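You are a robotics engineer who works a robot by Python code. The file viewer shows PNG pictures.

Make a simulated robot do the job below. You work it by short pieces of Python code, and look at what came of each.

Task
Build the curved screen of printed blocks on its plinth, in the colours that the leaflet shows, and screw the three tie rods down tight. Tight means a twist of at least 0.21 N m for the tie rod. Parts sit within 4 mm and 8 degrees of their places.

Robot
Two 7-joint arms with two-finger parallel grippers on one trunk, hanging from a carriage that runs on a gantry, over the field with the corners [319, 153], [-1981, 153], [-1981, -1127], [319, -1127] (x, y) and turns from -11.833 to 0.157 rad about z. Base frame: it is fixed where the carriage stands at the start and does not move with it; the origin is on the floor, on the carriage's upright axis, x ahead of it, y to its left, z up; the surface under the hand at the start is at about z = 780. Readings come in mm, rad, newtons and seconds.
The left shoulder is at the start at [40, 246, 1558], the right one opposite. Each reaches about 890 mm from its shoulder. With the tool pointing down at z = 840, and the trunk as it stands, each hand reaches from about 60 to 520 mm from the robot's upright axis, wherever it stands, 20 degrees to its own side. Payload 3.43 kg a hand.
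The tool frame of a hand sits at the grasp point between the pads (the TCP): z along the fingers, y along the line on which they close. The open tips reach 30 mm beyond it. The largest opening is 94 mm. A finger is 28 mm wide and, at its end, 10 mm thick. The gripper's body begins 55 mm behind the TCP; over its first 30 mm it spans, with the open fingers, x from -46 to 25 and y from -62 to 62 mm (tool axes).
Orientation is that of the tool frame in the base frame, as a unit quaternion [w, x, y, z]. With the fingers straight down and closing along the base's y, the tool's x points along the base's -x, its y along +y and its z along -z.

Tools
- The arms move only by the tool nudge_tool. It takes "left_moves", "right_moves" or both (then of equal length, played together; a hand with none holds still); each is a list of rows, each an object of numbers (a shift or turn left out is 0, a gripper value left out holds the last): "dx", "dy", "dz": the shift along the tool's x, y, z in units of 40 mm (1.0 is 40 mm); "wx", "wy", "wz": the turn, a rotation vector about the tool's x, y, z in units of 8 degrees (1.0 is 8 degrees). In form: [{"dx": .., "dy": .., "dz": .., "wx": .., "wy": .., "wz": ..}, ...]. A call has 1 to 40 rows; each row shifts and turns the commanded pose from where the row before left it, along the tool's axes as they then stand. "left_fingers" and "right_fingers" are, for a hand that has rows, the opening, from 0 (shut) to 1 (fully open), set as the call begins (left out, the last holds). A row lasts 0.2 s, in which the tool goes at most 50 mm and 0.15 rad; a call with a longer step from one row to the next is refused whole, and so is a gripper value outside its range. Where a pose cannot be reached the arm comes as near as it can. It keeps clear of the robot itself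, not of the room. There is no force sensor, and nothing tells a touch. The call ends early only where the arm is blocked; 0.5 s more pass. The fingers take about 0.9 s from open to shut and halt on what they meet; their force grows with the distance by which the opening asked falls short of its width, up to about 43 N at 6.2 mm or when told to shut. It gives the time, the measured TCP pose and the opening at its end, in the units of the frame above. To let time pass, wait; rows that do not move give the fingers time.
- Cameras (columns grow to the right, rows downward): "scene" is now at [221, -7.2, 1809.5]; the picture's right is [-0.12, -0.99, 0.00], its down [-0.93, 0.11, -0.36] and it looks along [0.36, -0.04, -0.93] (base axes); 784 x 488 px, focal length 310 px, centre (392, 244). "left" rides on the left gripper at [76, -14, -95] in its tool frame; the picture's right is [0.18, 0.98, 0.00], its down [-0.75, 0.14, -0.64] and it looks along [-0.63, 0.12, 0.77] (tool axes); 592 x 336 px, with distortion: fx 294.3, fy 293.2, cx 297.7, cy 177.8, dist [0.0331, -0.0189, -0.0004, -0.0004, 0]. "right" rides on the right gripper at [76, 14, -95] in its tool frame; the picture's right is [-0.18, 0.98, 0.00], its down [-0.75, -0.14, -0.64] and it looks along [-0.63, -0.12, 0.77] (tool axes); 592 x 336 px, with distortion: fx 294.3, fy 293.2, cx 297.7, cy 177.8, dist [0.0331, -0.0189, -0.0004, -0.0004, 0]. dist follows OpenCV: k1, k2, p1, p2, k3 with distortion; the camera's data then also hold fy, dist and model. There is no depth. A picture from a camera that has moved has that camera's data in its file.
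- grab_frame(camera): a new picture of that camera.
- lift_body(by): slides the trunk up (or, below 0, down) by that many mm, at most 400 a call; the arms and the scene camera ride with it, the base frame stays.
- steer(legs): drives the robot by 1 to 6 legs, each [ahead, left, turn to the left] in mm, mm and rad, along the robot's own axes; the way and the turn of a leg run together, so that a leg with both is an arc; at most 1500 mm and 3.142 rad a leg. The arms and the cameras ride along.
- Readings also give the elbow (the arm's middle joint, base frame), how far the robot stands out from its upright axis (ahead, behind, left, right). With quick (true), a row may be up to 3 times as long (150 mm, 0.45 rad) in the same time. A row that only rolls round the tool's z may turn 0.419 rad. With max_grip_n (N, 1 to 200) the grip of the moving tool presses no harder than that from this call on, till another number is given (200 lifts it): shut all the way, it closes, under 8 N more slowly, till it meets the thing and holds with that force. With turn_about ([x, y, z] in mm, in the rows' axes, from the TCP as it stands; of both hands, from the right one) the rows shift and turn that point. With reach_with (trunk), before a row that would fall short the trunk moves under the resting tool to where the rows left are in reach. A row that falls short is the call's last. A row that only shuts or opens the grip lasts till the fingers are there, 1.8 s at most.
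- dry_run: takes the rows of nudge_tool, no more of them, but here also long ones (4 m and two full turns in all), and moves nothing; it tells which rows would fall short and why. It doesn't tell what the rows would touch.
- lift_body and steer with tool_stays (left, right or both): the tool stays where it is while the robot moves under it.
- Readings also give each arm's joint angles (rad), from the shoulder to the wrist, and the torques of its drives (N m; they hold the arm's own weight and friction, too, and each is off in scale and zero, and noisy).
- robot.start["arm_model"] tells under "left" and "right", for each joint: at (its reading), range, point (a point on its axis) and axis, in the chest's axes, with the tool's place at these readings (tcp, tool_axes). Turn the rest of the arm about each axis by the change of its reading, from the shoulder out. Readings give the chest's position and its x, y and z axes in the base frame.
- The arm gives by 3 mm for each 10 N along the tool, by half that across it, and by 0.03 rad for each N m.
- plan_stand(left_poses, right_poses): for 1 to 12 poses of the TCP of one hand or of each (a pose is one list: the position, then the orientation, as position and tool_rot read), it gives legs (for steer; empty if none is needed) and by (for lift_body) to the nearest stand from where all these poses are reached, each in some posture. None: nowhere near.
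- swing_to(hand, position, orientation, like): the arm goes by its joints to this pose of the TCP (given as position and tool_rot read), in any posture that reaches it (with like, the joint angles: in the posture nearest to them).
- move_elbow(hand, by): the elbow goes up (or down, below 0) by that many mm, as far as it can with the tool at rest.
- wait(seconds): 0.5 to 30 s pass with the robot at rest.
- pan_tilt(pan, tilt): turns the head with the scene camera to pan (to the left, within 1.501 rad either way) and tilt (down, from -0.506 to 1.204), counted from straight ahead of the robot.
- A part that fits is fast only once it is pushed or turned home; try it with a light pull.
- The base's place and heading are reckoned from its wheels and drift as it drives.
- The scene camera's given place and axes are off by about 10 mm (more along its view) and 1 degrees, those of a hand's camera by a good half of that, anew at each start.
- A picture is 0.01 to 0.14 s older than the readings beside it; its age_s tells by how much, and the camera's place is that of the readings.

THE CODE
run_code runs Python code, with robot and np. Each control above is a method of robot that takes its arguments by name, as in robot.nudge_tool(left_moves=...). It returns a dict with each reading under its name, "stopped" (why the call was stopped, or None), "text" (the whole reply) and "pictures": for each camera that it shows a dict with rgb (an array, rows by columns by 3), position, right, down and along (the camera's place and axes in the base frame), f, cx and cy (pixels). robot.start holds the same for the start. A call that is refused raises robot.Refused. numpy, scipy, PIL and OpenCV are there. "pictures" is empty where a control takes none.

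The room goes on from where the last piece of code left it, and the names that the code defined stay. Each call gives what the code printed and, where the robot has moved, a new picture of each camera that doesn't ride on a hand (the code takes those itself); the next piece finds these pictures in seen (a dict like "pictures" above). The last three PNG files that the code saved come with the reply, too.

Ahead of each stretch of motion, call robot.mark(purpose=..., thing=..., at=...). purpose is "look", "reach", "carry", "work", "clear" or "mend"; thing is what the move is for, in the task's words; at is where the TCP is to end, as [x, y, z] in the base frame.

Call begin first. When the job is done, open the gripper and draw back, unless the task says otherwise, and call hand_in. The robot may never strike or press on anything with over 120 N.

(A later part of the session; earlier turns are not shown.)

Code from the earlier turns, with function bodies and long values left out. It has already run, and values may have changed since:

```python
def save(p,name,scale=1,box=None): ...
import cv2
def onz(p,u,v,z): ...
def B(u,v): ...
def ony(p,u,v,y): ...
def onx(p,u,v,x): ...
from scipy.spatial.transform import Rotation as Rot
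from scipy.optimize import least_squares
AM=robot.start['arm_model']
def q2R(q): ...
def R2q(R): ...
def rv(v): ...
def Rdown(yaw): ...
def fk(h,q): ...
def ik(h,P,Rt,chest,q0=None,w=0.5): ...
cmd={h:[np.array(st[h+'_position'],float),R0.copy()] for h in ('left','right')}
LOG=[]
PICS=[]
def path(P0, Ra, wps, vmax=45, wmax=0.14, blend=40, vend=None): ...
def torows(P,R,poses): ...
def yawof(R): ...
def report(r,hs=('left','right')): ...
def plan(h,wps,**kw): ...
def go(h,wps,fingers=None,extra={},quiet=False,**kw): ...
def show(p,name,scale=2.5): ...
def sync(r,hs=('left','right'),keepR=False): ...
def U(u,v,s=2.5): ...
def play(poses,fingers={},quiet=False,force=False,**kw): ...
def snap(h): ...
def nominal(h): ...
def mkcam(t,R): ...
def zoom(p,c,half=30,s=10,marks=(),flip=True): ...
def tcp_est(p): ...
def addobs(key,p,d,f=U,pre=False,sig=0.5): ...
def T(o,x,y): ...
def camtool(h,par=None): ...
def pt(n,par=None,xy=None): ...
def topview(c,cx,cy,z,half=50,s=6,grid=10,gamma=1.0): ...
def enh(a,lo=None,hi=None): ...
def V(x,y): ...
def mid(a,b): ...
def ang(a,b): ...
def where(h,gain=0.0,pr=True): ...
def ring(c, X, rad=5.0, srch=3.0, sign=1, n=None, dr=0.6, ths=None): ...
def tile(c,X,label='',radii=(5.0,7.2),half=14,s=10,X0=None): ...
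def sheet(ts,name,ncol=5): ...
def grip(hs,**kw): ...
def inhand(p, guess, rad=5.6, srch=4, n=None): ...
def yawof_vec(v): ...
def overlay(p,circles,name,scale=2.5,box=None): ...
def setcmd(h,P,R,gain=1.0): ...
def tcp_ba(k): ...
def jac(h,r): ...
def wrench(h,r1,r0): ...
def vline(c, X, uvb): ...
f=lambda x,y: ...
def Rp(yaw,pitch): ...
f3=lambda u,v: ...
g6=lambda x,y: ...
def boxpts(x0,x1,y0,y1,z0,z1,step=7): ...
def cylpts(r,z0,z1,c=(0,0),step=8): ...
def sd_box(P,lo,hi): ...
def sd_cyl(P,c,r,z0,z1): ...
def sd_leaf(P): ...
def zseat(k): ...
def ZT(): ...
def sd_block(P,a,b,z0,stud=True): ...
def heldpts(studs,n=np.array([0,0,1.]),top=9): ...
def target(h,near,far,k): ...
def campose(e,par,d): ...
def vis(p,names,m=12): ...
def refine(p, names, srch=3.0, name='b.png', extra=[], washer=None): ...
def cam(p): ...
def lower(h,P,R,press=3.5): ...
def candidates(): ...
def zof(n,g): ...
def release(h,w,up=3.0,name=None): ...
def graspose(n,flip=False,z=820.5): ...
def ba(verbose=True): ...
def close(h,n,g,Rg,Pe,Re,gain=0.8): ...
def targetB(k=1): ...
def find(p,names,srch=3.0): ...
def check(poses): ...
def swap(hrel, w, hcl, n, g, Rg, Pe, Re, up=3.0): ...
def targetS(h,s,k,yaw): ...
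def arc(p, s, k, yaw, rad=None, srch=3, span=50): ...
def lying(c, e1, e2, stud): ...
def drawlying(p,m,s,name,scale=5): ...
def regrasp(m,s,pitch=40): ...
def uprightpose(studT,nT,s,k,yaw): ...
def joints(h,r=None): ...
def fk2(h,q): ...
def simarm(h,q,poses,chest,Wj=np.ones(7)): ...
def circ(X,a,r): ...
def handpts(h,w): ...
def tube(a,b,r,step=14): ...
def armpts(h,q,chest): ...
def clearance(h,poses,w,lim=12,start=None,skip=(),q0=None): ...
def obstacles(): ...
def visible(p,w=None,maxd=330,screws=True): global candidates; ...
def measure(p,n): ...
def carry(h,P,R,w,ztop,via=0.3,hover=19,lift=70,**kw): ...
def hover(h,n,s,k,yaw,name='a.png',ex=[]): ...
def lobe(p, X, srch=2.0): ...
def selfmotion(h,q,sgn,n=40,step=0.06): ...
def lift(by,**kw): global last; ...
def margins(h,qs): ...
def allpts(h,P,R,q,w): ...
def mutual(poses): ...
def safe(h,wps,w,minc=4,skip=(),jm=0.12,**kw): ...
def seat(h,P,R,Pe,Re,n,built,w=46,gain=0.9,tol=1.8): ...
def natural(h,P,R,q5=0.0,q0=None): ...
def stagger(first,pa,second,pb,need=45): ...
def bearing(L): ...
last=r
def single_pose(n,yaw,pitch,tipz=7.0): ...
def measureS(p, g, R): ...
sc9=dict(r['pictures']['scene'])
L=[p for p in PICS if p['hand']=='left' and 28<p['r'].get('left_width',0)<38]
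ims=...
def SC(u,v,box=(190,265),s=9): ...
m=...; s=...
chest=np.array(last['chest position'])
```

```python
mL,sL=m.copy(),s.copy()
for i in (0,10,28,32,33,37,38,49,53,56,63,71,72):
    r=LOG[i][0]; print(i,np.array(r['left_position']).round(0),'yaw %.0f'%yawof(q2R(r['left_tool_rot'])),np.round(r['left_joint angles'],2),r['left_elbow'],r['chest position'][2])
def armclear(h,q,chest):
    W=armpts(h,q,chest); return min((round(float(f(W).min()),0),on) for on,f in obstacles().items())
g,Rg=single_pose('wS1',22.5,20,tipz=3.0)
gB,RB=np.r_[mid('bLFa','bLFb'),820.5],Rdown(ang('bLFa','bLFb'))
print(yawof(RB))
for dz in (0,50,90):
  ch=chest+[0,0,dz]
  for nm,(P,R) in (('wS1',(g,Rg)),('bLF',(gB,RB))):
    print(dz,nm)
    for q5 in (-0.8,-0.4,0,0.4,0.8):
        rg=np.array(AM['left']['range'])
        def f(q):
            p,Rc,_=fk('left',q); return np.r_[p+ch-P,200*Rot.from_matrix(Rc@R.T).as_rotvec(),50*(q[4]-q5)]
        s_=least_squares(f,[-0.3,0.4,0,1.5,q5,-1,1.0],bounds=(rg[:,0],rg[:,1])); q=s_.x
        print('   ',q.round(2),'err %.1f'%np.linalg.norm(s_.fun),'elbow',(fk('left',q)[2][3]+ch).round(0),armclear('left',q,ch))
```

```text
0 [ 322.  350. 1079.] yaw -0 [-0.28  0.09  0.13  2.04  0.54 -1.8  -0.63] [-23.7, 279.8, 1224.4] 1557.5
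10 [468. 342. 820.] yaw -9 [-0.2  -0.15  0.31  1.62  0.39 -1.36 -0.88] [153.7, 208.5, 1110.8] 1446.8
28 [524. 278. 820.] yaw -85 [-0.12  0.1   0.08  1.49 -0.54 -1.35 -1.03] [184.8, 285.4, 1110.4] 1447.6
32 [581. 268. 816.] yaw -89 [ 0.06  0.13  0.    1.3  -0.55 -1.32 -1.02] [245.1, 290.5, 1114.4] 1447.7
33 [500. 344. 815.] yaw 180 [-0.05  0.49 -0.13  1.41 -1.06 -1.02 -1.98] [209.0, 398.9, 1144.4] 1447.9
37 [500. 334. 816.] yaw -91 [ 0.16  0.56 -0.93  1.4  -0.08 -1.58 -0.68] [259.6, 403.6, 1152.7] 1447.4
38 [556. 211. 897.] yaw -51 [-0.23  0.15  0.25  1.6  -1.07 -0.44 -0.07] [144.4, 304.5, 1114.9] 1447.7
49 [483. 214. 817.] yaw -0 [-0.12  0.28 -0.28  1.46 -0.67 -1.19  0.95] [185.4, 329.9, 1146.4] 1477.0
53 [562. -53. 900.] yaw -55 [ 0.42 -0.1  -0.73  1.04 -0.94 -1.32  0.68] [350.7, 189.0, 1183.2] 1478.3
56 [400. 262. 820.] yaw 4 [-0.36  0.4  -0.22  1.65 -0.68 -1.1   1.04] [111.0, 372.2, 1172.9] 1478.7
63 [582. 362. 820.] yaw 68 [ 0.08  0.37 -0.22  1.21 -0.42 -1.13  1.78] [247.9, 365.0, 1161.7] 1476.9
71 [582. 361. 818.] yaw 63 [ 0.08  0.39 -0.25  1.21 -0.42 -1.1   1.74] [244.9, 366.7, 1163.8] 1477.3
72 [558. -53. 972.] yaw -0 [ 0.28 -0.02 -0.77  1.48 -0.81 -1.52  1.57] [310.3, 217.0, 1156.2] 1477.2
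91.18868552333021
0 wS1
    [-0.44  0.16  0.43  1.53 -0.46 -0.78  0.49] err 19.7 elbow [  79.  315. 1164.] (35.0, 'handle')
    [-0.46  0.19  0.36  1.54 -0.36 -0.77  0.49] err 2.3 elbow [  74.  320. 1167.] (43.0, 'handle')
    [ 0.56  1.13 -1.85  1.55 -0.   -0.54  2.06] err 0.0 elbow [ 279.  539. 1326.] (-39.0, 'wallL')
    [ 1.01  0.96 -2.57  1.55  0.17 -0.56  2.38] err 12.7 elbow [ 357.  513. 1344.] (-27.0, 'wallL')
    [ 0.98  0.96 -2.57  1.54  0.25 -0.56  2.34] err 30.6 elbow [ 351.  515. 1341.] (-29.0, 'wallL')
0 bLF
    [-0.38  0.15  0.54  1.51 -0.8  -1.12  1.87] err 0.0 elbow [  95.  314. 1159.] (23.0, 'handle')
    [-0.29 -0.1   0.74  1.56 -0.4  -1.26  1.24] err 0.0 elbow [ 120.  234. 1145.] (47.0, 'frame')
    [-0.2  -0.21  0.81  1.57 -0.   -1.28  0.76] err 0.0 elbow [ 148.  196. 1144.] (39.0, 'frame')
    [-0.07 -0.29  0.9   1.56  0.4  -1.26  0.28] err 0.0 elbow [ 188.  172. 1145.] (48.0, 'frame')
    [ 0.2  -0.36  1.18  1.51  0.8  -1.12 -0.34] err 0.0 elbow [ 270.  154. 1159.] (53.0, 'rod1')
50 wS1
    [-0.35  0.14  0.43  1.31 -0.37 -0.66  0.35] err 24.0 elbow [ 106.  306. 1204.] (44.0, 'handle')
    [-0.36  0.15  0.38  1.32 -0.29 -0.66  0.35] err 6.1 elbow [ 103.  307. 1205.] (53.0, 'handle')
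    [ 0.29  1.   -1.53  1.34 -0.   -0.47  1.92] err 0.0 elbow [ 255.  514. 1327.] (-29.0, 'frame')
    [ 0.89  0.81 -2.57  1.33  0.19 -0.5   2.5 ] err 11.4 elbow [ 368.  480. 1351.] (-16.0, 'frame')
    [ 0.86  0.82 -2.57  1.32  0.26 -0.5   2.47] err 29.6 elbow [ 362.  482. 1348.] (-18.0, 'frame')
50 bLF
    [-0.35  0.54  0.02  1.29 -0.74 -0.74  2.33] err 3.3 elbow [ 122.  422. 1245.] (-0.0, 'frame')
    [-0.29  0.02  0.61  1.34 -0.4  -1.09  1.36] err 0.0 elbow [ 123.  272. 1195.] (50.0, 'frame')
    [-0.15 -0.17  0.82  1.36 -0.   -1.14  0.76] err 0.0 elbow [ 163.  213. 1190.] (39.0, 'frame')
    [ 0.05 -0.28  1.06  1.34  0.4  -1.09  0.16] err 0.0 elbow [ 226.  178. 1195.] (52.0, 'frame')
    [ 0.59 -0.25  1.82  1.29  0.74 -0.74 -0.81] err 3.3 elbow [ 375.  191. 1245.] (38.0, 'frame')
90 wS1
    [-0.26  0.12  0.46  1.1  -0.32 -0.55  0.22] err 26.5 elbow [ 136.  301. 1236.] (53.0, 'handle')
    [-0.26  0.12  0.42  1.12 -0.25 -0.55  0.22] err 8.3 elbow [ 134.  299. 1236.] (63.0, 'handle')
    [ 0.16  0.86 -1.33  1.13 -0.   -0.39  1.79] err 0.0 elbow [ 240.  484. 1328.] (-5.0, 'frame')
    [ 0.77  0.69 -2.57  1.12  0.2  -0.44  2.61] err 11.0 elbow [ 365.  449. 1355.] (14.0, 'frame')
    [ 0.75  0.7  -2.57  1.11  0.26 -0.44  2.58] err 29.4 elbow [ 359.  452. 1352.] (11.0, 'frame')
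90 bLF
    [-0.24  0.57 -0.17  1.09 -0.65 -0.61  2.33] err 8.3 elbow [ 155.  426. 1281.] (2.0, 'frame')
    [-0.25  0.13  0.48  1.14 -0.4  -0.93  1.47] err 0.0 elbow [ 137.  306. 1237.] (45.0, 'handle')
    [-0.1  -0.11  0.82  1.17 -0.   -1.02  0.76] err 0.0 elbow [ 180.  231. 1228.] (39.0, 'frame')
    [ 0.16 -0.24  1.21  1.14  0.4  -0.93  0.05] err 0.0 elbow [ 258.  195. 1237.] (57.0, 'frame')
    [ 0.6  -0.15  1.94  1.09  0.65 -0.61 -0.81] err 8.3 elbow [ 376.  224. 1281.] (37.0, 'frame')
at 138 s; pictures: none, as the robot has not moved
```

```python
LYING={'wS2':(mL,sL)}
def sd_lying(P,m,s):
    t=(P-m)@s; rr=np.linalg.norm(P-m-t[:,None]*s,axis=1)
    def cy(r,a,b):
        q=np.c_[rr-r,np.abs(t-(a+b)/2)-(b-a)/2]; return np.linalg.norm(np.maximum(q,0),axis=1)+np.minimum(q.max(1),0)
    return np.minimum(cy(17.7,-18,18),cy(9,0,27))
_obst2=obstacles
def obstacles():
    ob=_obst2()
    for n,(m_,s_) in LYING.items(): ob[n]=(lambda P,m_=m_,s_=s_:sd_lying(P,m_,s_))
    return ob
class Sim:
    def __init__(S,h): S.h=h; S.P,S.R=cmd[h][0].copy(),cmd[h][1].copy(); S.q=np.array(last[h+'_joint angles'])
    def go(S,name,wps,w,skip=(),pr=True,**kw):
        ps=path(S.P,S.R,wps,**kw); cl=clearance(S.h,ps,w,start=(S.P,S.R),q0=S.q,skip=skip); m=margins(S.h,clearance.q)
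        S.P,S.R=ps[-1]; S.q=clearance.q[-1]; S.cl=cl; S.m=m.min()
        if pr: print('%-10s'%name,len(ps),S.q.round(2),'m %.2f j%d'%(m.min(),m.argmin()+1),[c for c in cl if c[2]!='table' or c[0]<2][:4])
        return ps
def crossgrip(m,s,pitch,back=0,tip=3.0):
    R=Rp(yawof_vec(s),pitch); a=np.radians(pitch); z=ZT()+tip+30*np.cos(a)+14*abs(np.sin(a))
    P=m-s*((z-m[2])*np.tan(a)+back); P[2]=z; return P,R
for psi,xy,yf in ((100,(450,285),20),(120,(480,290),30),(135,(490,290),40),(-90,(500,345),-50)):
    print('psi',psi)
    S=Sim('left'); g,Rg=crossgrip(mL,sL,20,3)
    S.go('toLying',[(np.array([520,10,1010.]),None),(np.array([520,290,960.]),Rp(90,15)),(g-50*Rg[:,2],Rg),(g,Rg)],46,skip=('wS2',))
    s2=np.array([np.cos(np.radians(psi)),np.sin(np.radians(psi)),0]); m2=np.r_[xy,mL[2]]; g2,R2=crossgrip(m2,s2,20,3)
    S.go('lay',[(g+[0,-8,12],Rg),(g2+[0,0,12],R2),(g2,R2)],33,skip=('wS2',))
    g3,R3=regrasp(m2,s2); g3=g3+6*s2
    S.go('regrasp',[((g2+g3)/2+[0,0,6],Rp(psi,-10)),(g3,R3)],46,skip=('wS2',))
    studT=R3.T@(m2+27*s2-g3); nT=-R3.T@s2; P4,R4=uprightpose(studT,nT,'s1',3,yf)
    S.go('upright',[(g3+[0,0,40],R3),(np.array([500,260,950.]),Rp((psi+yf)/2,20)),(P4+[0,0,25],R4),(P4,R4)],33,skip=('wS2',))
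    print(P4)
    g5,R5=single_pose('wS1',22.5,20,tipz=3.0)
    S.go('wS1',[(P4-40*R4[:,2]+[0,0,10],R4),(np.array([450,330,930.]),R5),(g5-45*R5[:,2],R5),(g5,R5)],46,skip=('wS1','wS2'))
```

```text
psi 100
toLying    18 [ 0.05  0.39 -0.3   1.23 -0.28 -1.31  2.29] m 0.29 j6 [(9.9, 'body', 'rack', 'row 17')]
lay        5 [-0.13  0.41 -0.53  1.5  -0.15 -1.42  2.47] m 0.54 j7 [(-7.9, 'camera', 'bLM', 'row 1'), (-1.1, 'camera', 'wS3', 'row 2')]
regrasp    9 [-0.02  0.13  0.71  0.97 -1.46 -0.88  2.28] m 0.01 j5 [(4.2, 'arm', 'rod1', 'row 7'), (5.1, 'body', 'rack', 'row 8')]
upright    18 [ 1.09  0.5  -2.19  1.82 -0.67 -1.47  3.  ] m 0.00 j5 [(4.2, 'fingers', 'bLM', 'row 17'), (5.2, 'body', 'rack', 'row 0'), (5.9, 'arm', 'rod1', 'row 0'), (14.9, 'arm', 'frame', 'row 12')]
[550.7  191.88 950.63]
wS1        10 [ 1.    0.97 -2.52  1.55  0.11 -0.55  2.38] m 0.01 j7 [(-48.1, 'arm', 'wallL', 'row 7'), (-30.9, 'arm', 'frame', 'row 8'), (4.3, 'body', 'rack', 'row 9'), (5.9, 'fingers', 'bLF', 'row 9')]
psi 120
toLying    18 [ 0.05  0.39 -0.3   1.23 -0.28 -1.31  2.29] m 0.29 j6 [(9.9, 'body', 'rack', 'row 17')]
lay        4 [-0.06  0.27 -0.36  1.37 -0.1  -1.49  2.55] m 0.46 j7 [(-16.7, 'camera', 'wS3', 'row 3'), (-15.3, 'camera', 'bLM', 'row 2'), (1.8, 'camera', 'tM', 'row 3')]
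regrasp    9 [-0.01 -0.07  0.98  1.11 -1.32 -0.96  2.27] m 0.15 j5 [(-14.9, 'camera', 'bLM', 'row 1'), (-14.8, 'camera', 'wS3', 'row 0'), (11.6, 'camera', 'tM', 'row 0')]
upright    18 [ 0.82  0.55 -1.79  1.75 -0.86 -1.6   2.99] m 0.01 j5 [(4.2, 'fingers', 'bLM', 'row 17')]
[552.01 189.07 950.63]
wS1        11 [ 1.01  0.96 -2.53  1.55  0.11 -0.56  2.39] m 0.00 j3 [(-47.5, 'arm', 'wallL', 'row 7'), (-30.3, 'arm', 'frame', 'row 7'), (4.3, 'body', 'rack', 'row 10'), (5.9, 'fingers', 'bLF', 'row 10')]
psi 135
toLying    18 [ 0.05  0.39 -0.3   1.23 -0.28 -1.31  2.29] m 0.29 j6 [(9.9, 'body', 'rack', 'row 17')]
lay        7 [-0.02  0.19 -0.26  1.3  -0.03 -1.53  2.63] m 0.38 j7 [(-13.3, 'camera', 'bLM', 'row 6'), (-13.3, 'camera', 'wS3', 'row 6'), (2.9, 'camera', 'tM', 'row 6')]
regrasp    9 [-0.09 -0.16  0.94  1.25 -1.15 -0.82  2.38] m 0.19 j2 [(-13.3, 'camera', 'wS3', 'row 0'), (-13.2, 'camera', 'bLM', 'row 1'), (11.6, 'camera', 'tM', 'row 0')]
upright    19 [ 0.6   0.51 -1.46  1.67 -0.94 -1.72  2.96] m 0.04 j7 [(4.2, 'fingers', 'bLM', 'row 18')]
[553.79 186.54 950.63]
wS1        11 [ 0.95  1.   -2.43  1.55  0.09 -0.55  2.33] m 0.07 j7 [(-52.8, 'arm', 'wallL', 'row 7'), (-30.6, 'arm', 'frame', 'row 6'), (4.3, 'body', 'rack', 'row 10'), (5.9, 'fingers', 'bLF', 'row 10')]
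psi -90
toLying    18 [ 0.05  0.39 -0.3   1.23 -0.28 -1.31  2.29] m 0.29 j6 [(9.9, 'body', 'rack', 'row 17')]
lay        23 [ 0.31 -0.23  0.93  1.16  0.91 -1.37  2.99] m 0.01 j7 [(-21.0, 'camera', 'rack', 'row 18'), (-8.9, 'arm', 'rod2', 'row 14'), (-8.8, 'arm', 'rod1', 'row 18'), (-5.5, 'body', 'rack', 'row 15')]
regrasp    9 [ 0.59 -0.38  1.53  0.67  0.55  0.44  3.  ] m 0.00 j7 [(-18.9, 'camera', 'rack', 'row 0'), (-12.1, 'arm', 'bLM', 'row 7'), (-6.2, 'arm', 'wS3', 'row 8'), (-4.9, 'arm', 'rod1', 'row 0')]
upright    15 [ 0.39 -0.4   1.02  1.49  1.46 -1.88  3.  ] m 0.00 j2 [(-11.2, 'arm', 'bLM', 'row 0'), (0.8, 'arm', 'wS3', 'row 0'), (4.2, 'fingers', 'bLM', 'row 14'), (12.0, 'body', 'bLM', 'row 1')]
[555.98 211.59 950.63]
wS1        16 [ 1.24  0.27  2.53  1.83  0.88 -0.85  2.98] m 0.00 j2 [(-9.9, 'arm', 'frame', 'row 15'), (4.3, 'body', 'rack', 'row 15'), (5.9, 'fingers', 'bLF', 'row 15'), (7.2, 'arm', 'wallL', 'row 15')]
at 138 s; pictures: none, as the robot has not moved
```

```python
import time
def chain(psi,xy,yf,p1=18,pr=True):
    S=Sim('left'); g,Rg=crossgrip(mL,sL,p1,3); out=[]
    def rec(): out.append((min([c[0] for c in S.cl if c[2]!='table']+[20]),round(S.m,2)))
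    S.go('toLying',[(np.array([520,10,1010.]),None),(np.array([520,290,960.]),Rp(90,15)),(g-50*Rg[:,2],Rg),(g,Rg)],46,skip=('wS2',),pr=pr); rec()
    s2=np.array([np.cos(np.radians(psi)),np.sin(np.radians(psi)),0]); m2=np.r_[xy,mL[2]]; g2,R2=crossgrip(m2,s2,p1,3)
    S.go('lay',[(g+[0,-10,12],Rg),(np.array([490,345,830.]),Rp(55,p1)),(np.r_[xy[0]+10,xy[1],830.],Rp(-10,p1)),(g2+[0,0,12],R2),(g2,R2)],33,skip=('wS2',),pr=pr); rec()
    g3,R3=regrasp(m2,s2); g3=g3+6*s2
    S.go('regrasp',[((g2+g3)/2+[0,0,6],Rp(psi,-10)),(g3,R3)],46,skip=('wS2',),pr=pr); rec()
    studT=R3.T@(m2+27*s2-g3); nT=-R3.T@s2; P4,R4=uprightpose(studT,nT,'s1',3,yf)
    S.go('upright',[(g3+[0,0,40],R3),(np.array([490,270,960.]),Rp((psi+yf)/2,20)),(P4+[0,0,25],R4),(P4,R4)],33,skip=('wS2',),pr=pr); rec()
    g5,R5=single_pose('wS1',22.5,20,tipz=3.0)
    S.go('wS1',[(P4-40*R4[:,2]+[0,0,10],R4),(np.array([450,330,930.]),Rp(0,20)),(g5-45*R5[:,2],R5),(g5,R5)],46,skip=('wS1','wS2'),pr=pr); rec()
    return S,out
for psi,xy,yf in ((-90,(440,330),-50),(-70,(450,345),-50),(-50,(440,350),-40),(-90,(450,310),-30)):
    print('psi',psi,xy,yf); S,out=chain(psi,xy,yf)
```

```text
psi -90 (440, 330) -50
toLying    18 [ 0.03  0.37 -0.24  1.23 -0.29 -1.29  2.25] m 0.29 j6 [(6.9, 'body', 'rack', 'row 17')]
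lay        26 [ 0.35  0.99 -1.26  1.43 -0.63 -0.12  0.1 ] m 0.69 j6 [(-30.8, 'arm', 'frame', 'row 25'), (-30.3, 'arm', 'wallL', 'row 19'), (4.0, 'arm', 'rod1', 'row 25')]
regrasp    9 [ 0.39  0.47 -1.22  1.17 -1.33 -1.38  0.72] m 0.14 j5 [(-29.8, 'arm', 'frame', 'row 0'), (-14.5, 'arm', 'wallL', 'row 0')]
upright    15 [ 0.25 -0.38  0.69  1.68  1.45 -1.97 -2.97] m 0.00 j5 [(4.2, 'fingers', 'bLM', 'row 14')]
wS1        14 [ 1.02 -0.1   2.47  1.54  0.34 -0.81 -2.45] m 0.00 j5 [(4.3, 'body', 'rack', 'row 13'), (5.9, 'fingers', 'bLF', 'row 13'), (7.7, 'fingers', 'rack', 'row 13')]
psi -70 (450, 345) -50
toLying    18 [ 0.03  0.37 -0.24  1.23 -0.29 -1.29  2.25] m 0.29 j6 [(6.9, 'body', 'rack', 'row 17')]
lay        23 [ 0.24  1.02 -1.17  1.45 -0.52 -0.15  0.38] m 0.69 j6 [(-32.3, 'arm', 'wallL', 'row 18'), (-30.9, 'arm', 'frame', 'row 22'), (1.2, 'body', 'rack', 'row 22'), (7.8, 'arm', 'rod1', 'row 22')]
regrasp    9 [ 0.52  0.39 -1.24  0.91 -1.46 -1.13  1.  ] m 0.01 j5 [(-30.7, 'arm', 'frame', 'row 1'), (-21.9, 'arm', 'wallL', 'row 0'), (8.6, 'body', 'rack', 'row 0'), (11.7, 'arm', 'rod1', 'row 0')]
upright    14 [-0.13 -0.12  0.58  1.62 -1.36 -0.7  -0.16] m 0.00 j5 [(4.2, 'fingers', 'bLM', 'row 13')]
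wS1        14 [-0.31 -0.13  0.69  1.54 -0.3  -0.86 -0.02] m 0.01 j5 [(4.3, 'body', 'rack', 'row 13'), (5.9, 'fingers', 'bLF', 'row 13'), (7.7, 'fingers', 'rack', 'row 13')]
psi -50 (440, 350) -40
toLying    18 [ 0.03  0.37 -0.24  1.23 -0.29 -1.29  2.25] m 0.29 j6 [(6.9, 'body', 'rack', 'row 17')]
lay        21 [ 0.11  1.05 -1.1   1.54 -0.37 -0.24  0.66] m 0.69 j6 [(-36.1, 'arm', 'wallL', 'row 18'), (-23.1, 'arm', 'frame', 'row 20')]
regrasp    9 [ 0.67  0.35 -1.49  0.74 -1.46 -0.69  1.27] m 0.00 j5 [(-28.7, 'arm', 'frame', 'row 1'), (-28.7, 'arm', 'wallL', 'row 0'), (17.1, 'arm', 'bLM', 'row 8')]
upright    14 [ 0.55  1.06 -1.62  1.82  0.21 -0.23  0.93] m 0.00 j5 [(-43.9, 'arm', 'wallL', 'row 9'), (-31.0, 'arm', 'frame', 'row 13'), (4.2, 'fingers', 'bLM', 'row 13')]
wS1        13 [ 0.38  1.14 -1.6   1.55 -0.03 -0.54  1.97] m 0.47 j4 [(-54.4, 'arm', 'wallL', 'row 9'), (-31.0, 'arm', 'frame', 'row 2'), (4.3, 'body', 'rack', 'row 12'), (5.9, 'fingers', 'bLF', 'row 12')]
psi -90 (450, 310) -30
toLying    18 [ 0.03  0.37 -0.24  1.23 -0.29 -1.29  2.25] m 0.29 j6 [(6.9, 'body', 'rack', 'row 17')]
lay        26 [ 0.38  0.96 -1.28  1.43 -0.64 -0.15  0.13] m 0.69 j6 [(-30.8, 'arm', 'frame', 'row 24'), (-23.1, 'arm', 'wallL', 'row 19')]
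regrasp    9 [ 0.44  0.4  -1.26  1.1  -1.38 -1.35  0.78] m 0.09 j5 [(-26.1, 'arm', 'frame', 'row 0'), (-6.1, 'arm', 'wallL', 'row 0')]
upright    16 [-0.3  -0.3   0.53  1.8  -0.94 -0.69 -0.27] m 0.00 j2 [(4.2, 'fingers', 'bLM', 'row 15')]
wS1        12 [-0.29 -0.15  0.72  1.54 -0.29 -0.87 -0.06] m 0.05 j2 [(4.3, 'body', 'rack', 'row 11'), (5.9, 'fingers', 'bLF', 'row 11'), (7.7, 'fingers', 'rack', 'row 11')]
at 138 s; pictures: none, as the robot has not moved
```

```python
def chain(psi,xy,yf,p1=14,y1=96,pv=0,pr=True,pu=20):
    S=Sim('left'); s1=np.array([np.cos(np.radians(y1)),np.sin(np.radians(y1)),0]); g,Rg=crossgrip(mL,s1,p1,5); out=[]
    def rec(): out.append((min([c[0] for c in S.cl if c[2]!='table']+[20]),round(S.m,2)))
    S.go('toLying',[(np.array([520,10,1010.]),None),(np.array([530,300,960.]),Rp(85,5)),(g-50*Rg[:,2],Rg),(g,Rg)],46,skip=('wS2',),pr=pr); rec()
    s2=np.array([np.cos(np.radians(psi)),np.sin(np.radians(psi)),0]); m2=np.r_[xy,mL[2]]; g2,R2=crossgrip(m2,s2,p1,5)
    S.go('lay',[(g+[0,-10,12],Rg),(np.array([510,340,835.]),Rp(60,pv)),(np.r_[xy[0]+10,xy[1],835.],Rp(-30,pv)),(g2+[0,0,14],Rp(psi,5)),(g2,R2)],33,skip=('wS2',),pr=pr); rec()
    g3,R3=regrasp(m2,s2); g3=g3+6*s2
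    S.go('regrasp',[((g2+g3)/2+[0,0,6],Rp(psi,-10)),(g3,R3)],46,skip=('wS2',),pr=pr); rec()
    studT=R3.T@(m2+27*s2-g3); nT=-R3.T@s2; P4,R4=uprightpose(studT,nT,'s1',3,yf)
    S.go('upright',[(g3+[0,0,40],R3),(np.array([510,270,960.]),Rp((psi+yf)/2,pu)),(P4+[0,0,25],R4),(P4,R4)],33,skip=('wS2',),pr=pr); rec()
    g5,R5=single_pose('wS1',22.5,20,tipz=3.0)
    S.go('wS1',[(P4-40*R4[:,2]+[0,0,10],R4),(np.array([450,330,930.]),Rp(0,10)),(g5-45*R5[:,2],R5),(g5,R5)],46,skip=('wS1','wS2'),pr=pr); rec()
    return S,out
for psi,xy,yf,pv in ((-90,(460,320),-50,0),(-90,(500,320),-50,0),(-100,(500,320),-50,-10),(-110,(500,320),-40,-10),(-120,(520,320),-40,0)):
    print('psi',psi,xy,yf); S,out=chain(psi,xy,yf,pv=pv)
```

```text
psi -90 (460, 320) -50
toLying    17 [-0.01  0.33 -0.13  1.26 -0.28 -1.26  2.07] m 0.30 j6 [(6.0, 'body', 'rack', 'row 16')]
lay        27 [ 0.02  0.78 -0.59  1.37 -0.92 -0.43 -0.17] m 0.20 j5 [(-14.3, 'camera', 'rack', 'row 25'), (-3.5, 'camera', 'rod1', 'row 25'), (0.8, 'fingers', 'table', 'row 25'), (6.6, 'arm', 'frame', 'row 26')]
regrasp    9 [ 0.22  0.49 -0.98  1.28 -0.75 -1.55  0.04] m 0.46 j6 [(6.0, 'camera', 'rack', 'row 0'), (6.3, 'arm', 'frame', 'row 0'), (14.0, 'arm', 'wallL', 'row 0')]
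upright    15 [ 0.26 -0.38  0.7   1.67  1.45 -1.97 -2.97] m 0.02 j5 [(4.2, 'fingers', 'bLM', 'row 14')]
wS1        14 [-0.15 -0.38  0.44  2.01  1.21 -1.44 -1.73] m 0.02 j5 [(4.3, 'body', 'rack', 'row 13'), (5.9, 'fingers', 'bLF', 'row 13'), (7.7, 'fingers', 'rack', 'row 13')]
psi -90 (500, 320) -50
toLying    17 [-0.01  0.33 -0.13  1.26 -0.28 -1.26  2.07] m 0.30 j6 [(6.0, 'body', 'rack', 'row 16')]
lay        27 [ 0.15  0.72 -0.61  1.24 -0.97 -0.43 -0.19] m 0.19 j5 [(-20.0, 'camera', 'rack', 'row 24'), (-3.9, 'camera', 'rod1', 'row 25'), (0.8, 'fingers', 'table', 'row 25'), (8.1, 'arm', 'frame', 'row 26')]
regrasp    9 [ 0.31  0.43 -0.99  1.15 -0.8  -1.5   0.04] m 0.50 j6 [(-17.9, 'camera', 'rack', 'row 0'), (-3.2, 'camera', 'rod1', 'row 0'), (3.7, 'body', 'wS3', 'row 8'), (4.2, 'body', 'bLM', 'row 7')]
upright    15 [ 0.25 -0.37  0.69  1.67  1.45 -1.98 -2.96] m 0.01 j5 [(2.3, 'body', 'bLM', 'row 1'), (3.7, 'body', 'wS3', 'row 0'), (4.2, 'fingers', 'bLM', 'row 14')]
wS1        14 [-0.28 -0.37  0.38  2.04  0.76 -1.43 -1.26] m 0.01 j6 [(4.3, 'body', 'rack', 'row 13'), (5.9, 'fingers', 'bLF', 'row 13'), (7.7, 'fingers', 'rack', 'row 13')]
psi -100 (500, 320) -50
toLying    17 [-0.01  0.33 -0.13  1.26 -0.28 -1.26  2.07] m 0.30 j6 [(6.0, 'body', 'rack', 'row 16')]
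lay        29 [ 0.28  0.54 -0.45  0.96 -1.3  -0.65 -0.42] m 0.03 j5 [(-20.9, 'camera', 'rack', 'row 28'), (-5.8, 'arm', 'rod3', 'row 27'), (-4.6, 'camera', 'rod1', 'row 28'), (-4.4, 'camera', 'rod2', 'row 26')]
regrasp    9 [ 0.29  0.53 -1.14  1.3  -0.4  -1.48 -0.34] m 0.42 j5 [(-20.4, 'camera', 'rack', 'row 0'), (-4.7, 'camera', 'rod1', 'row 0'), (7.3, 'arm', 'rod1', 'row 0')]
upright    16 [ 0.26 -0.4   0.72  1.68  1.43 -1.96 -2.98] m 0.00 j2 [(4.2, 'fingers', 'bLM', 'row 15')]
wS1        14 [-0.12 -0.4   0.4   2.    1.34 -1.46 -1.94] m 0.00 j2 [(4.3, 'body', 'rack', 'row 13'), (5.9, 'fingers', 'bLF', 'row 13'), (7.7, 'fingers', 'rack', 'row 13')]
psi -110 (500, 320) -40
toLying    17 [-0.01  0.33 -0.13  1.26 -0.28 -1.26  2.07] m 0.30 j6 [(6.0, 'body', 'rack', 'row 16')]
lay        30 [ 0.27  0.56 -0.49  1.01 -1.26 -0.63 -0.57] m 0.03 j5 [(-20.8, 'camera', 'rack', 'row 29'), (-4.4, 'camera', 'rod2', 'row 29'), (-3.6, 'arm', 'rod3', 'row 28'), (-1.6, 'fingers', 'table', 'row 28')]
regrasp    9 [ 0.33  0.6  -1.32  1.37 -0.19 -1.43 -0.53] m 0.39 j5 [(-20.1, 'camera', 'rack', 'row 0'), (3.5, 'camera', 'rod2', 'row 0'), (9.3, 'camera', 'rod1', 'row 0'), (10.1, 'arm', 'rod1', 'row 0')]
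upright    17 [ 0.24 -0.4   0.81  1.78  1.45 -2.   -2.94] m 0.00 j2 [(4.2, 'fingers', 'bLM', 'row 16')]
wS1        13 [-0.15 -0.4   0.43  2.03  1.2  -1.44 -1.75] m 0.00 j2 [(4.3, 'body', 'rack', 'row 12'), (5.9, 'fingers', 'bLF', 'row 12'), (7.7, 'fingers', 'rack', 'row 12')]
psi -120 (520, 320) -40
toLying    17 [-0.01  0.33 -0.13  1.26 -0.28 -1.26  2.07] m 0.30 j6 [(6.0, 'body', 'rack', 'row 16')]
lay        30 [ 0.38  0.66 -0.8   1.03 -1.1  -0.4  -0.64] m 0.18 j5 [(-20.6, 'camera', 'rack', 'row 29'), (-4.1, 'camera', 'rod2', 'row 26'), (1.6, 'fingers', 'table', 'row 28'), (2.8, 'camera', 'rod1', 'row 23')]
regrasp    9 [ 0.44  0.64 -1.5   1.38 -0.17 -1.34 -0.57] m 0.42 j5 [(-18.5, 'camera', 'rack', 'row 0'), (-0.8, 'camera', 'rod2', 'row 0'), (16.6, 'arm', 'frame', 'row 2')]
upright    18 [ 0.27 -0.37  0.86  1.73  1.45 -2.   -2.98] m 0.01 j6 [(4.2, 'fingers', 'bLM', 'row 17'), (19.0, 'arm', 'frame', 'row 2')]
code57:18: RuntimeWarning: divide by zero encountered in scalar divide
  dq=w*(J.T@np.linalg.solve((J*w)@J.T+1e-7*np.eye(6),e)); dq*=min(1,0.08/np.abs(dq).max())
wS1        13 [-0.29 -0.37  0.38  2.05  0.75 -1.43 -1.25] m 0.01 j6 [(4.3, 'body', 'rack', 'row 12'), (5.9, 'fingers', 'bLF', 'row 12'), (7.7, 'fingers', 'rack', 'row 12')]
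at 138 s; pictures: none, as the robot has not moved
```

```python
def chain(psi,xy,yf,p1=16,y1=98,pv=8,pr=True,pu=10,pit=40):
    S=Sim('left'); s1=np.array([np.cos(np.radians(y1)),np.sin(np.radians(y1)),0]); g,Rg=crossgrip(mL,s1,p1,5); out=[]
    def rec(): out.append((min([c[0] for c in S.cl if c[2]!='table']+[20]),round(S.m,2)))
    S.go('toLying',[(np.array([520,10,1010.]),None),(np.array([530,300,960.]),Rp(85,5)),(g-50*Rg[:,2],Rg),(g,Rg)],46,skip=('wS2',),pr=pr); rec()
    s2=np.array([np.cos(np.radians(psi)),np.sin(np.radians(psi)),0]); m2=np.r_[xy,mL[2]]; g2,R2=crossgrip(m2,s2,p1,5)
    S.go('lay',[(g+[0,-10,12],Rg),(np.array([490,340,835.]),Rp(60,pv)),(g2+[0,0,14],Rp(psi,p1)),(g2,R2)],33,skip=('wS2',),pr=pr); rec()
    g3,R3=regrasp(m2,s2,pit); g3=g3+6*s2
    S.go('regrasp',[((g2+g3)/2+[0,0,6],Rp(psi,-10)),(g3,R3)],46,skip=('wS2',),pr=pr); rec()
    studT=R3.T@(m2+27*s2-g3); nT=-R3.T@s2; P4,R4=uprightpose(studT,nT,'s1',3,yf)
    S.go('upright',[(g3+[0,0,30],R3),(np.array([510,250,950.]),Rp((psi+yf)/2,pu+25)),(P4+[0,0,25],R4),(P4,R4)],33,skip=('wS2',),pr=pr); rec()
    g5,R5=single_pose('wS1',22.5,20,tipz=3.0)
    S.go('wS1',[(P4-40*R4[:,2]+[0,0,10],R4),(np.array([450,330,930.]),Rp(10,10)),(g5-45*R5[:,2],R5),(g5,R5)],46,skip=('wS1','wS2'),pr=pr); rec()
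    return S,out
for psi,xy,yf in ((20,(440,300),0),(0,(440,300),0),(10,(420,290),-20),(30,(430,290),-20),(-10,(430,310),-30)):
    print('psi',psi,xy,yf); S,out=chain(psi,xy,yf)
```

```text
psi 20 (440, 300) 0
toLying    17 [ 0.01  0.34 -0.18  1.25 -0.25 -1.28  2.13] m 0.30 j6 [(7.5, 'body', 'rack', 'row 16')]
lay        12 [-0.22  0.75 -0.72  1.67 -0.15 -0.89  1.43] m 0.70 j6 [(18.5, 'arm', 'wallL', 'row 10')]
regrasp    9 [ 0.71  0.27 -1.02  0.11 -1.44 -0.3   1.61] m 0.01 j5 [(-1.7, 'arm', 'rod3', 'row 8'), (3.0, 'arm', 'rod2', 'row 5'), (15.8, 'arm', 'rod1', 'row 4'), (15.8, 'arm', 'wall', 'row 8')]
upright    14 [ 0.8   0.22 -1.34  0.04 -1.46 -0.01  1.64] m 0.00 j5 [(-10.7, 'arm', 'wall', 'row 13'), (4.2, 'fingers', 'bLM', 'row 13'), (6.3, 'arm', 'rod3', 'row 0')]
wS1        11 [ 0.83  0.24 -1.34  0.04 -1.47 -0.02  1.63] m 0.00 j5 [(-22.4, 'arm', 'wall', 'row 10'), (4.3, 'body', 'rack', 'row 10'), (5.9, 'fingers', 'bLF', 'row 10'), (7.7, 'fingers', 'rack', 'row 10')]
psi 0 (440, 300) 0
toLying    17 [ 0.01  0.34 -0.18  1.25 -0.25 -1.28  2.13] m 0.30 j6 [(7.5, 'body', 'rack', 'row 16')]
lay        15 [-0.21  0.81 -0.73  1.67 -0.22 -0.75  1.18] m 0.70 j6 [(3.9, 'arm', 'wallL', 'row 13')]
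regrasp    9 [ 0.73  0.19 -1.19  0.14 -1.45 -0.37  1.47] m 0.00 j5 [(4.1, 'arm', 'wall', 'row 8'), (11.0, 'arm', 'wallL', 'row 0')]
upright    14 [ 0.6   0.8  -1.9   1.85  0.91 -0.93  1.03] m 0.00 j5 [(-29.9, 'arm', 'frame', 'row 10'), (-20.2, 'arm', 'wallL', 'row 9'), (-1.1, 'arm', 'wall', 'row 0'), (4.2, 'fingers', 'bLM', 'row 13')]
wS1        11 [ 0.4   1.14 -1.63  1.55 -0.03 -0.54  1.98] m 0.42 j4 [(-53.0, 'arm', 'wallL', 'row 7'), (-30.9, 'arm', 'frame', 'row 4'), (4.3, 'body', 'rack', 'row 10'), (5.9, 'fingers', 'bLF', 'row 10')]
psi 10 (420, 290) -20
toLying    17 [ 0.01  0.34 -0.18  1.25 -0.25 -1.28  2.13] m 0.30 j6 [(7.5, 'body', 'rack', 'row 16')]
lay        13 [-0.24  0.8  -0.77  1.71 -0.11 -0.83  1.29] m 0.70 j6 [(9.2, 'arm', 'wallL', 'row 11')]
regrasp    9 [ 0.69  0.33 -1.34  0.42 -1.46 -0.12  1.77] m 0.00 j5 [(15.5, 'arm', 'wallL', 'row 0')]
upright    15 [ 0.46  0.98 -1.63  1.88  0.5  -0.56  0.97] m 0.00 j5 [(-30.9, 'arm', 'frame', 'row 11'), (-26.2, 'arm', 'wallL', 'row 9'), (4.2, 'fingers', 'bLM', 'row 14')]
wS1        12 [ 0.34  1.14 -1.55  1.55 -0.04 -0.55  1.95] m 0.43 j4 [(-53.7, 'arm', 'wallL', 'row 8'), (-30.7, 'arm', 'frame', 'row 5'), (4.3, 'body', 'rack', 'row 11'), (5.9, 'fingers', 'bLF', 'row 11')]
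psi 30 (430, 290) -20
toLying    17 [ 0.01  0.34 -0.18  1.25 -0.25 -1.28  2.13] m 0.30 j6 [(7.5, 'body', 'rack', 'row 16')]
lay        11 [-0.22  0.72 -0.75  1.69 -0.09 -0.97  1.55] m 0.70 j6 []
regrasp    9 [ 0.63  0.37 -1.03  0.33 -1.46 -0.16  1.84] m 0.00 j5 [(-6.3, 'arm', 'rod3', 'row 8'), (-2.0, 'arm', 'rod2', 'row 6'), (5.0, 'arm', 'rod1', 'row 4')]
upright    16 [ 0.41  0.98 -1.55  1.88  0.48 -0.55  0.95] m 0.00 j5 [(-30.9, 'arm', 'frame', 'row 11'), (-23.3, 'arm', 'wallL', 'row 9'), (4.2, 'fingers', 'bLM', 'row 15'), (8.8, 'arm', 'rod3', 'row 0')]
wS1        12 [ 0.28  1.14 -1.47  1.55 -0.05 -0.55  1.92] m 0.43 j4 [(-54.8, 'arm', 'wallL', 'row 8'), (-30.7, 'arm', 'frame', 'row 5'), (4.3, 'body', 'rack', 'row 11'), (5.9, 'fingers', 'bLF', 'row 11')]
psi -10 (430, 310) -30
toLying    17 [ 0.01  0.34 -0.18  1.25 -0.25 -1.28  2.13] m 0.30 j6 [(7.5, 'body', 'rack', 'row 16')]
lay        16 [-0.23  0.86 -0.72  1.67 -0.25 -0.66  1.05] m 0.70 j6 [(-7.1, 'arm', 'wallL', 'row 14')]
regrasp    9 [ 0.73  0.21 -1.48  0.3  -1.46 -0.21  1.51] m 0.00 j5 [(-0.4, 'arm', 'wallL', 'row 0'), (14.4, 'arm', 'wall', 'row 8')]
upright    14 [ 0.52  1.03 -1.64  1.86  0.36 -0.4   0.97] m 0.00 j5 [(-33.5, 'arm', 'wallL', 'row 10'), (-30.4, 'arm', 'frame', 'row 13'), (4.1, 'arm', 'wall', 'row 0'), (4.2, 'fingers', 'bLM', 'row 13')]
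wS1        13 [ 0.39  1.14 -1.62  1.55 -0.03 -0.54  1.97] m 0.45 j4 [(-52.9, 'arm', 'wallL', 'row 9'), (-30.9, 'arm', 'frame', 'row 1'), (4.3, 'body', 'rack', 'row 12'), (5.9, 'fingers', 'bLF', 'row 12')]
at 138 s; pictures: none, as the robot has not moved
```

```python
def lowest(h,q):
    ch=np.array(last['chest position']); best=np.array(q); zb=fk(h,q)[2][3][2]; z0=zb
    for sg in (1,-1):
        for qq in selfmotion(h,q,sg,40,0.05):
            z=fk(h,qq)[2][3][2]
            if z<zb: best,zb=qq,z
            elif z>zb+3: break
    return best,zb-z0
def chain(psi,xy,yf,p1=16,y1=98,pv=8,pr=True,pu=10,pit=40,low=(0,)):
    S=Sim('left'); s1=np.array([np.cos(np.radians(y1)),np.sin(np.radians(y1)),0]); g,Rg=crossgrip(mL,s1,p1,5); out=[]
    def rec(i):
        if i in low: S.q,dz=lowest('left',S.q); print('   elbow down %.0f'%dz,S.q.round(2))
    S.go('toLying',[(np.array([520,10,1010.]),None),(np.array([530,300,960.]),Rp(85,5)),(g-45*Rg[:,2],Rg)],46,skip=('wS2',),pr=pr); rec(0)
    S.go('down',[(g,Rg)],46,skip=('wS2',),pr=False)
    s2=np.array([np.cos(np.radians(psi)),np.sin(np.radians(psi)),0]); m2=np.r_[xy,mL[2]]; g2,R2=crossgrip(m2,s2,p1,5)
    S.go('lay',[(g+[0,-10,12],Rg),(np.array([490,340,835.]),Rp(60,pv)),(g2+[0,0,14],Rp(psi,p1)),(g2,R2)],33,skip=('wS2',),pr=pr); rec(1)
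    g3,R3=regrasp(m2,s2,pit); g3=g3+6*s2
    S.go('regrasp',[((g2+g3)/2+[0,0,6],Rp(psi,-10)),(g3,R3)],46,skip=('wS2',),pr=pr); rec(2)
    studT=R3.T@(m2+27*s2-g3); nT=-R3.T@s2; P4,R4=uprightpose(studT,nT,'s1',3,yf)
    S.go('upright',[(g3+[0,0,30],R3),(np.array([510,250,950.]),Rp((psi+yf)/2,pu+25)),(P4+[0,0,25],R4),(P4,R4)],33,skip=('wS2',),pr=pr); rec(3)
    g5,R5=single_pose('wS1',22.5,20,tipz=3.0)
    S.go('wS1',[(P4-40*R4[:,2]+[0,0,10],R4),(np.array([450,330,930.]),Rp(10,10)),(g5-45*R5[:,2],R5),(g5,R5)],46,skip=('wS1','wS2'),pr=pr); rec(4)
    return S,out
for psi,xy,yf,low in ((20,(440,300),0,(0,)),(20,(440,300),0,(1,)),(10,(440,290),0,(1,)),(0,(440,290),-10,(1,))):
    print('psi',psi,xy,yf); S,out=chain(psi,xy,yf,low=low)
```

```text
psi 20 (440, 300) 0
toLying    16 [-0.04  0.32 -0.12  1.43 -0.29 -1.42  2.12] m 0.30 j6 []
   elbow down -14 [ 0.02  0.06 -0.06  1.33  0.93 -1.3   0.86]
lay        12 [-0.5   0.05  0.03  1.68  0.06 -0.91  0.3 ] m 0.37 j2 []
regrasp    9 [ 0.15  0.    0.37  0.98 -0.19 -1.82  0.21] m 0.19 j6 []
upright    14 [-0.38  0.38 -0.51  1.89  0.45 -0.58  0.25] m 0.12 j6 [(4.2, 'fingers', 'bLM', 'row 13')]
wS1        11 [-0.49  0.33  0.22  1.54 -0.34 -0.73  0.68] m 0.42 j4 [(4.3, 'body', 'rack', 'row 10'), (5.9, 'fingers', 'bLF', 'row 10'), (7.7, 'fingers', 'rack', 'row 10'), (11.2, 'fingers', 'bLM', 'row 0')]
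psi 20 (440, 300) 0
toLying    16 [-0.04  0.32 -0.12  1.43 -0.29 -1.42  2.12] m 0.30 j6 []
lay        12 [-0.22  0.75 -0.72  1.67 -0.15 -0.89  1.43] m 0.70 j6 [(18.5, 'arm', 'wallL', 'row 10')]
   elbow down -53 [-0.48 -0.08  0.13  1.67  0.1  -0.91  0.1 ]
regrasp    9 [ 0.14  0.01  0.31  0.99 -0.01 -1.82  0.06] m 0.19 j6 []
upright    14 [-0.46  0.2  -0.33  1.89  0.32 -0.54  0.1 ] m 0.12 j6 [(4.2, 'fingers', 'bLM', 'row 13')]
wS1        11 [-0.44  0.13  0.41  1.54 -0.34 -0.78  0.4 ] m 0.41 j2 [(4.3, 'body', 'rack', 'row 10'), (5.9, 'fingers', 'bLF', 'row 10'), (7.7, 'fingers', 'rack', 'row 10'), (11.2, 'fingers', 'bLM', 'row 0')]
psi 10 (440, 290) 0
toLying    16 [-0.04  0.32 -0.12  1.43 -0.29 -1.42  2.12] m 0.30 j6 []
lay        13 [-0.2   0.77 -0.76  1.68 -0.17 -0.84  1.31] m 0.70 j6 [(13.8, 'arm', 'wallL', 'row 11')]
   elbow down -56 [-0.49 -0.1   0.16  1.68  0.   -0.9  -0.02]
regrasp    9 [ 0.13  0.02  0.17  0.99  0.02 -1.82 -0.01] m 0.19 j6 []
upright    14 [-0.5   0.03 -0.19  1.9   0.21 -0.52 -0.04] m 0.12 j6 [(4.2, 'fingers', 'bLM', 'row 13')]
wS1        11 [-0.37 -0.02  0.56  1.54 -0.33 -0.83  0.17] m 0.29 j2 [(4.3, 'body', 'rack', 'row 10'), (5.9, 'fingers', 'bLF', 'row 10'), (7.7, 'fingers', 'rack', 'row 10'), (11.2, 'fingers', 'bLM', 'row 0')]
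psi 0 (440, 290) -10
toLying    16 [-0.04  0.32 -0.12  1.43 -0.29 -1.42  2.12] m 0.30 j6 []
lay        15 [-0.2   0.8  -0.76  1.67 -0.21 -0.77  1.18] m 0.70 j6 [(7.0, 'arm', 'wallL', 'row 13')]
   elbow down -63 [-0.48 -0.1   0.23  1.68 -0.13 -0.91 -0.13]
regrasp    9 [ 0.12  0.05  0.05  1.   -0.   -1.82 -0.07] m 0.19 j6 []
upright    14 [-0.49 -0.24  0.16  1.9  -0.28 -0.55 -0.23] m 0.12 j6 [(4.2, 'fingers', 'bLM', 'row 13')]
wS1        12 [-0.29 -0.15  0.72  1.54 -0.29 -0.87 -0.07] m 0.15 j2 [(4.3, 'body', 'rack', 'row 11'), (5.9, 'fingers', 'bLF', 'row 11'), (7.7, 'fingers', 'rack', 'row 11'), (11.8, 'fingers', 'bLM', 'row 0')]
at 138 s; pictures: none, as the robot has not moved
```

```python
for psi,xy,yf,low in ((25,(445,275),0,(1,)),(25,(425,270),0,(1,))):
    print('psi',psi,xy,yf); S,out=chain(psi,xy,yf,low=low,pit=32)
gL,RgL=crossgrip(mL,np.array([np.cos(np.radians(99)),np.sin(np.radians(99)),0]),16,5)
hL=gL-50*RgL[:,2]
pa=safe('left',[(np.array([515,10,1010.]),None),(np.array([530,300,960.]),Rp(85,5)),(hL,RgL)],46,minc=3)
PR,RR=target('right','s4','s5',3); print(PR,yawof(RR))
P0=cmd['right'][0]
pb=safe('right',[(P0+[0,0,60],None),(np.array([395,-300,915.]),None),(np.array([410,-130,965.]),None),(np.array([500,-10,1000.]),RR),(PR+[0,0,32],RR),(PR+[0,0,19],RR)],25,minc=-5,blend=[30,60,60,40,10])
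print([q.round(2) for q in clearance.q[::3]])
pb2=stagger('left',pa,'right',pb); print(check({'left':pa,'right':pb2}))
```

```text
psi 25 (445, 275) 0
toLying    16 [-0.04  0.32 -0.12  1.43 -0.29 -1.42  2.12] m 0.30 j6 []
lay        12 [-0.17  0.71 -0.78  1.67 -0.12 -0.97  1.51] m 0.70 j6 []
   elbow down -44 [-0.47  0.   -0.04  1.66  0.24 -0.92  0.26]
regrasp    8 [ 0.05 -0.06  0.32  1.17 -0.02 -1.74  0.16] m 0.26 j6 []
upright    14 [-0.43  0.32 -0.48  1.84  0.46 -0.36  0.21] m 0.20 j6 [(6.1, 'fingers', 'bLM', 'row 13')]
wS1        12 [-0.49  0.33  0.21  1.54 -0.34 -0.72  0.69] m 0.43 j4 [(4.3, 'body', 'rack', 'row 11'), (5.9, 'fingers', 'bLF', 'row 11'), (7.7, 'fingers', 'rack', 'row 11'), (11.7, 'fingers', 'bLM', 'row 0')]
psi 25 (425, 270) 0
toLying    16 [-0.04  0.32 -0.12  1.43 -0.29 -1.42  2.12] m 0.30 j6 []
lay        12 [-0.19  0.73 -0.83  1.7  -0.05 -0.97  1.49] m 0.70 j6 []
   elbow down -41 [-0.53  0.   -0.06  1.69  0.25 -0.9   0.27]
regrasp    8 [-0.01 -0.08  0.33  1.24 -0.04 -1.75  0.16] m 0.26 j6 []
upright    14 [-0.42  0.34 -0.49  1.84  0.48 -0.37  0.22] m 0.20 j6 [(6.1, 'fingers', 'bLM', 'row 13')]
wS1        12 [-0.5   0.35  0.19  1.54 -0.34 -0.72  0.72] m 0.43 j4 [(4.3, 'body', 'rack', 'row 11'), (5.9, 'fingers', 'bLF', 'row 11'), (7.7, 'fingers', 'rack', 'row 11'), (11.7, 'fingers', 'bLM', 'row 0')]
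left 16 rows; clearance [] end q [-0.04  0.31 -0.11  1.44 -0.29 -1.43  2.13] margin 0.30 j6
[547.52  22.75 957.35] -102.30768630005808
right 15 rows; clearance [(7.7, 'held', 'table', 'row 0')] end q [ 0.11 -0.14 -0.5   1.53 -0.49 -1.72  2.79] margin 0.20 j6
[array([-0.31,  0.02,  0.66,  1.59, -0.76, -1.27,  1.9 ]), array([-0.41, -0.16,  0.53,  1.93, -0.8 , -1.46,  2.04]), array([-0.51, -0.02,  0.05,  2.07, -0.65, -1.56,  2.38]), array([-0.32,  0.01, -0.32,  2.01, -0.57, -1.73,  2.67]), array([ 0.01, -0.13, -0.48,  1.7 , -0.51, -1.8 ,  2.77])]
delay 0 gap (np.float64(100.0), 12)
True
at 138 s; pictures: scene
```

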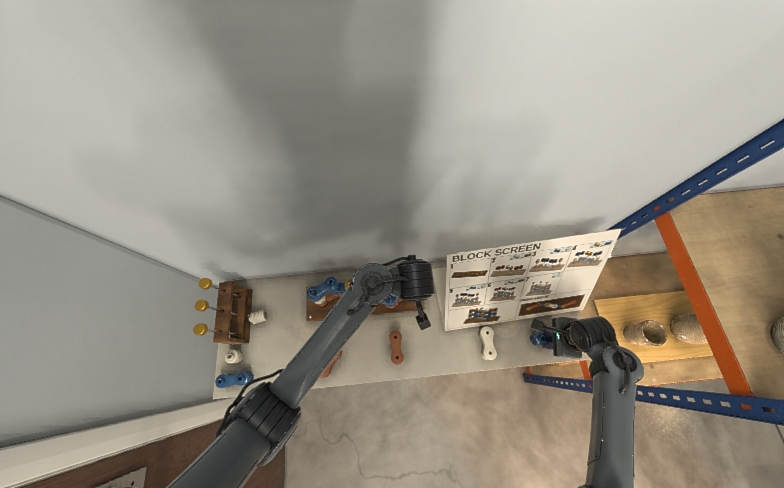

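```python
import copy, contextlib
@contextlib.contextmanager
def lifted(by):
    global last,cmd
    l0=last; c0={h:[cmd[h][0].copy(),cmd[h][1].copy()] for h in cmd}
    last=dict(last); last['chest position']=list(np.array(l0['chest position'])+[0,0,by])
    for h in cmd: cmd[h][0]=cmd[h][0]+[0,0,by]
    try: yield
    finally:
        last=l0
        for h in c0: cmd[h]=c0[h]
for by in (40,):
  with lifted(by):
    S,out=chain(25,(440,275),0,low=(1,),pit=34)
    P0=cmd['right'][0]
    for flip in (0,1):
        S=Sim('right')
        if not flip: wps=[(P0+[0,10,30],None),(np.array([395,-300,915.]),None),(np.array([410,-130,965.]),None),(np.array([500,-10,1000.]),RR),(PR+[0,0,32],RR),(PR+[0,0,19],RR)]
        else:
            R2=Rdown(yawof(RR)+180); wps=[(P0+[0,10,30],None),(np.array([395,-300,915.]),Rdown(-70)),(np.array([410,-130,965.]),Rdown(0)),(np.array([500,-10,1000.]),Rdown(60)),(PR+[0,0,32],R2),(PR+[0,0,19],R2)]
        S.go('flip%d'%flip,wps,25,blend=[30,60,60,40,10]); print([q.round(2) for q in clearance.q[::3]])
```

```text
toLying    16 [ 0.01  0.33 -0.2   1.27 -0.23 -1.3   2.12] m 0.42 j2 []
lay        12 [-0.11  0.66 -0.87  1.51 -0.05 -0.87  1.49] m 0.74 j2 []
   elbow down -38 [-0.43 -0.02 -0.02  1.51  0.21 -0.81  0.28]
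regrasp    8 [ 0.13 -0.03  0.35  0.92 -0.08 -1.62  0.2 ] m 0.33 j2 []
upright    14 [-0.41  0.24 -0.41  1.71  0.38 -0.3   0.19] m 0.31 j2 [(5.5, 'fingers', 'bLM', 'row 13')]
wS1        12 [-0.42  0.3   0.19  1.37 -0.27 -0.64  0.6 ] m 0.56 j4 [(4.3, 'body', 'rack', 'row 11'), (5.9, 'fingers', 'bLF', 'row 11'), (7.7, 'fingers', 'rack', 'row 11'), (11.3, 'fingers', 'bLM', 'row 0')]
flip0      14 [ 0.12 -0.09 -0.61  1.44 -0.19 -1.6   2.59] m 0.31 j2 []
[array([-0.33,  0.01,  0.63,  1.6 , -0.74, -1.27,  1.9 ]), array([-0.49, -0.02,  0.27,  1.87, -0.54, -1.36,  2.07]), array([-0.47,  0.14, -0.22,  1.97, -0.3 , -1.48,  2.35]), array([-0.18,  0.09, -0.53,  1.85, -0.22, -1.65,  2.54]), array([ 0.11, -0.09, -0.6 ,  1.49, -0.19, -1.64,  2.58])]
flip1      25 [ 0.33 -0.11 -0.54  1.21 -1.35 -1.49  0.54] m 0.01 j5 []
[array([-0.33,  0.02,  0.63,  1.6 , -0.74, -1.27,  1.9 ]), array([-0.45,  0.03,  0.37,  1.8 , -0.79, -1.31,  1.82]), array([-0.47,  0.12,  0.13,  1.88, -0.84, -1.35,  1.73]), array([-0.42,  0.15, -0.04,  1.91, -0.96, -1.43,  1.61]), array([-0.34,  0.09, -0.15,  1.9 , -1.12, -1.53,  1.43]), array([-0.23, -0.04, -0.18,  1.82, -1.28, -1.66,  1.17]), array([-0.11, -0.17, -0.19,  1.68, -1.38, -1.77,  0.86]), array([ 0.07, -0.24, -0.24,  1.47, -1.46, -1.79,  0.61]), array([ 0.33, -0.11, -0.54,  1.21, -1.35, -1.49,  0.54])]
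at 138 s; pictures: none, as the robot has not moved
```

```python
robot.mark(purpose='carry',thing='blue block to course 4, s4-s5',at=PR.tolist())
lift(40)
pa=safe('left',[(np.array([520,30,1020.]),None),(np.array([530,300,960.]),Rp(85,5)),(hL,RgL)],46,minc=3)
P0=cmd['right'][0]
pb=safe('right',[(P0+[0,20,25],None),(np.array([395,-300,915.]),None),(np.array([410,-130,965.]),None),(np.array([500,-10,1000.]),RR),(PR+[0,0,32],RR),(PR+[0,0,19],RR)],25,minc=4,jm=0.25,blend=[30,60,60,40,10])
pb2=stagger('left',pa,'right',pb)
r=play({'left':pa,'right':pb2},{'left':48})
p,Pe,Re=hover('right','bRR','s4',3,yawof(RR),'a.png')
pL=snap('left'); show(pL,'c.png')
```

```text
left pos [ 556.4  -51.1 1012.3] d [ 0.07  2.31 -1.58] drot(deg) [ 0.02 -0.29 -0.23] yaw -0.2 w 0.0 elb [310.1, 219.6, 1197.2] q [0.286, -0.017, -0.766, 1.473, -0.853, -1.518, 1.613]
right pos [ 392.7 -438.3  859.2] d [-0.75  0.09 -1.3 ] drot(deg) [ 0.09  0.07 -0.22] yaw -102.9 w 25.0 elb [112.3, -287.4, 1191.3] q [-0.325, 0.066, 0.593, 1.506, -0.672, -1.192, 1.881]
 t 138.7 chest [154.5, 0.2, 1517.3] stopped None
left 17 rows; clearance [] end q [ 0.01  0.34 -0.2   1.29 -0.27 -1.32  2.18] margin 0.41 j2
right 14 rows; clearance [] end q [ 0.12 -0.09 -0.61  1.45 -0.18 -1.6   2.58] margin 0.31 j2
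delay 0 gap (np.float64(46.4), 11)
left pos [546.3 366.6 863.3] d [ 1.15  0.83 -0.59] drot(deg) [ 0.   -0.26 -0.19] yaw 98.9 w 47.6 elb [231.3, 350.2, 1196.8] q [0.014, 0.332, -0.195, 1.278, -0.255, -1.309, 2.154]
right pos [545.1  22.4 978. ] d [-2.42 -0.35  1.65] drot(deg) [ 0.09  0.07 -0.19] yaw -102.5 w 24.7 elb [257.2, -198.6, 1184.4] q [0.115, -0.089, -0.609, 1.459, -0.164, -1.606, 2.569]
 t 142.6 chest [154.5, 0.1, 1517.3] stopped None
 in hand [[26.0, -0.3, -4.4], [-28.0, -0.5, -4.4]] L 53.7
refined [547.    22.93 978.46] shift [ 1.62  0.26  0.42  0.06 -0.08  0.46] res {'cMf': 0.2, 'cMn': 0.1, 'kBR': 0.45} vs cmd [-0.52  0.19  2.11]
 rim offset [ 3.5 -1.1] 0.33
at 143 s; pictures: scene, b.png, a.png, c.png
```

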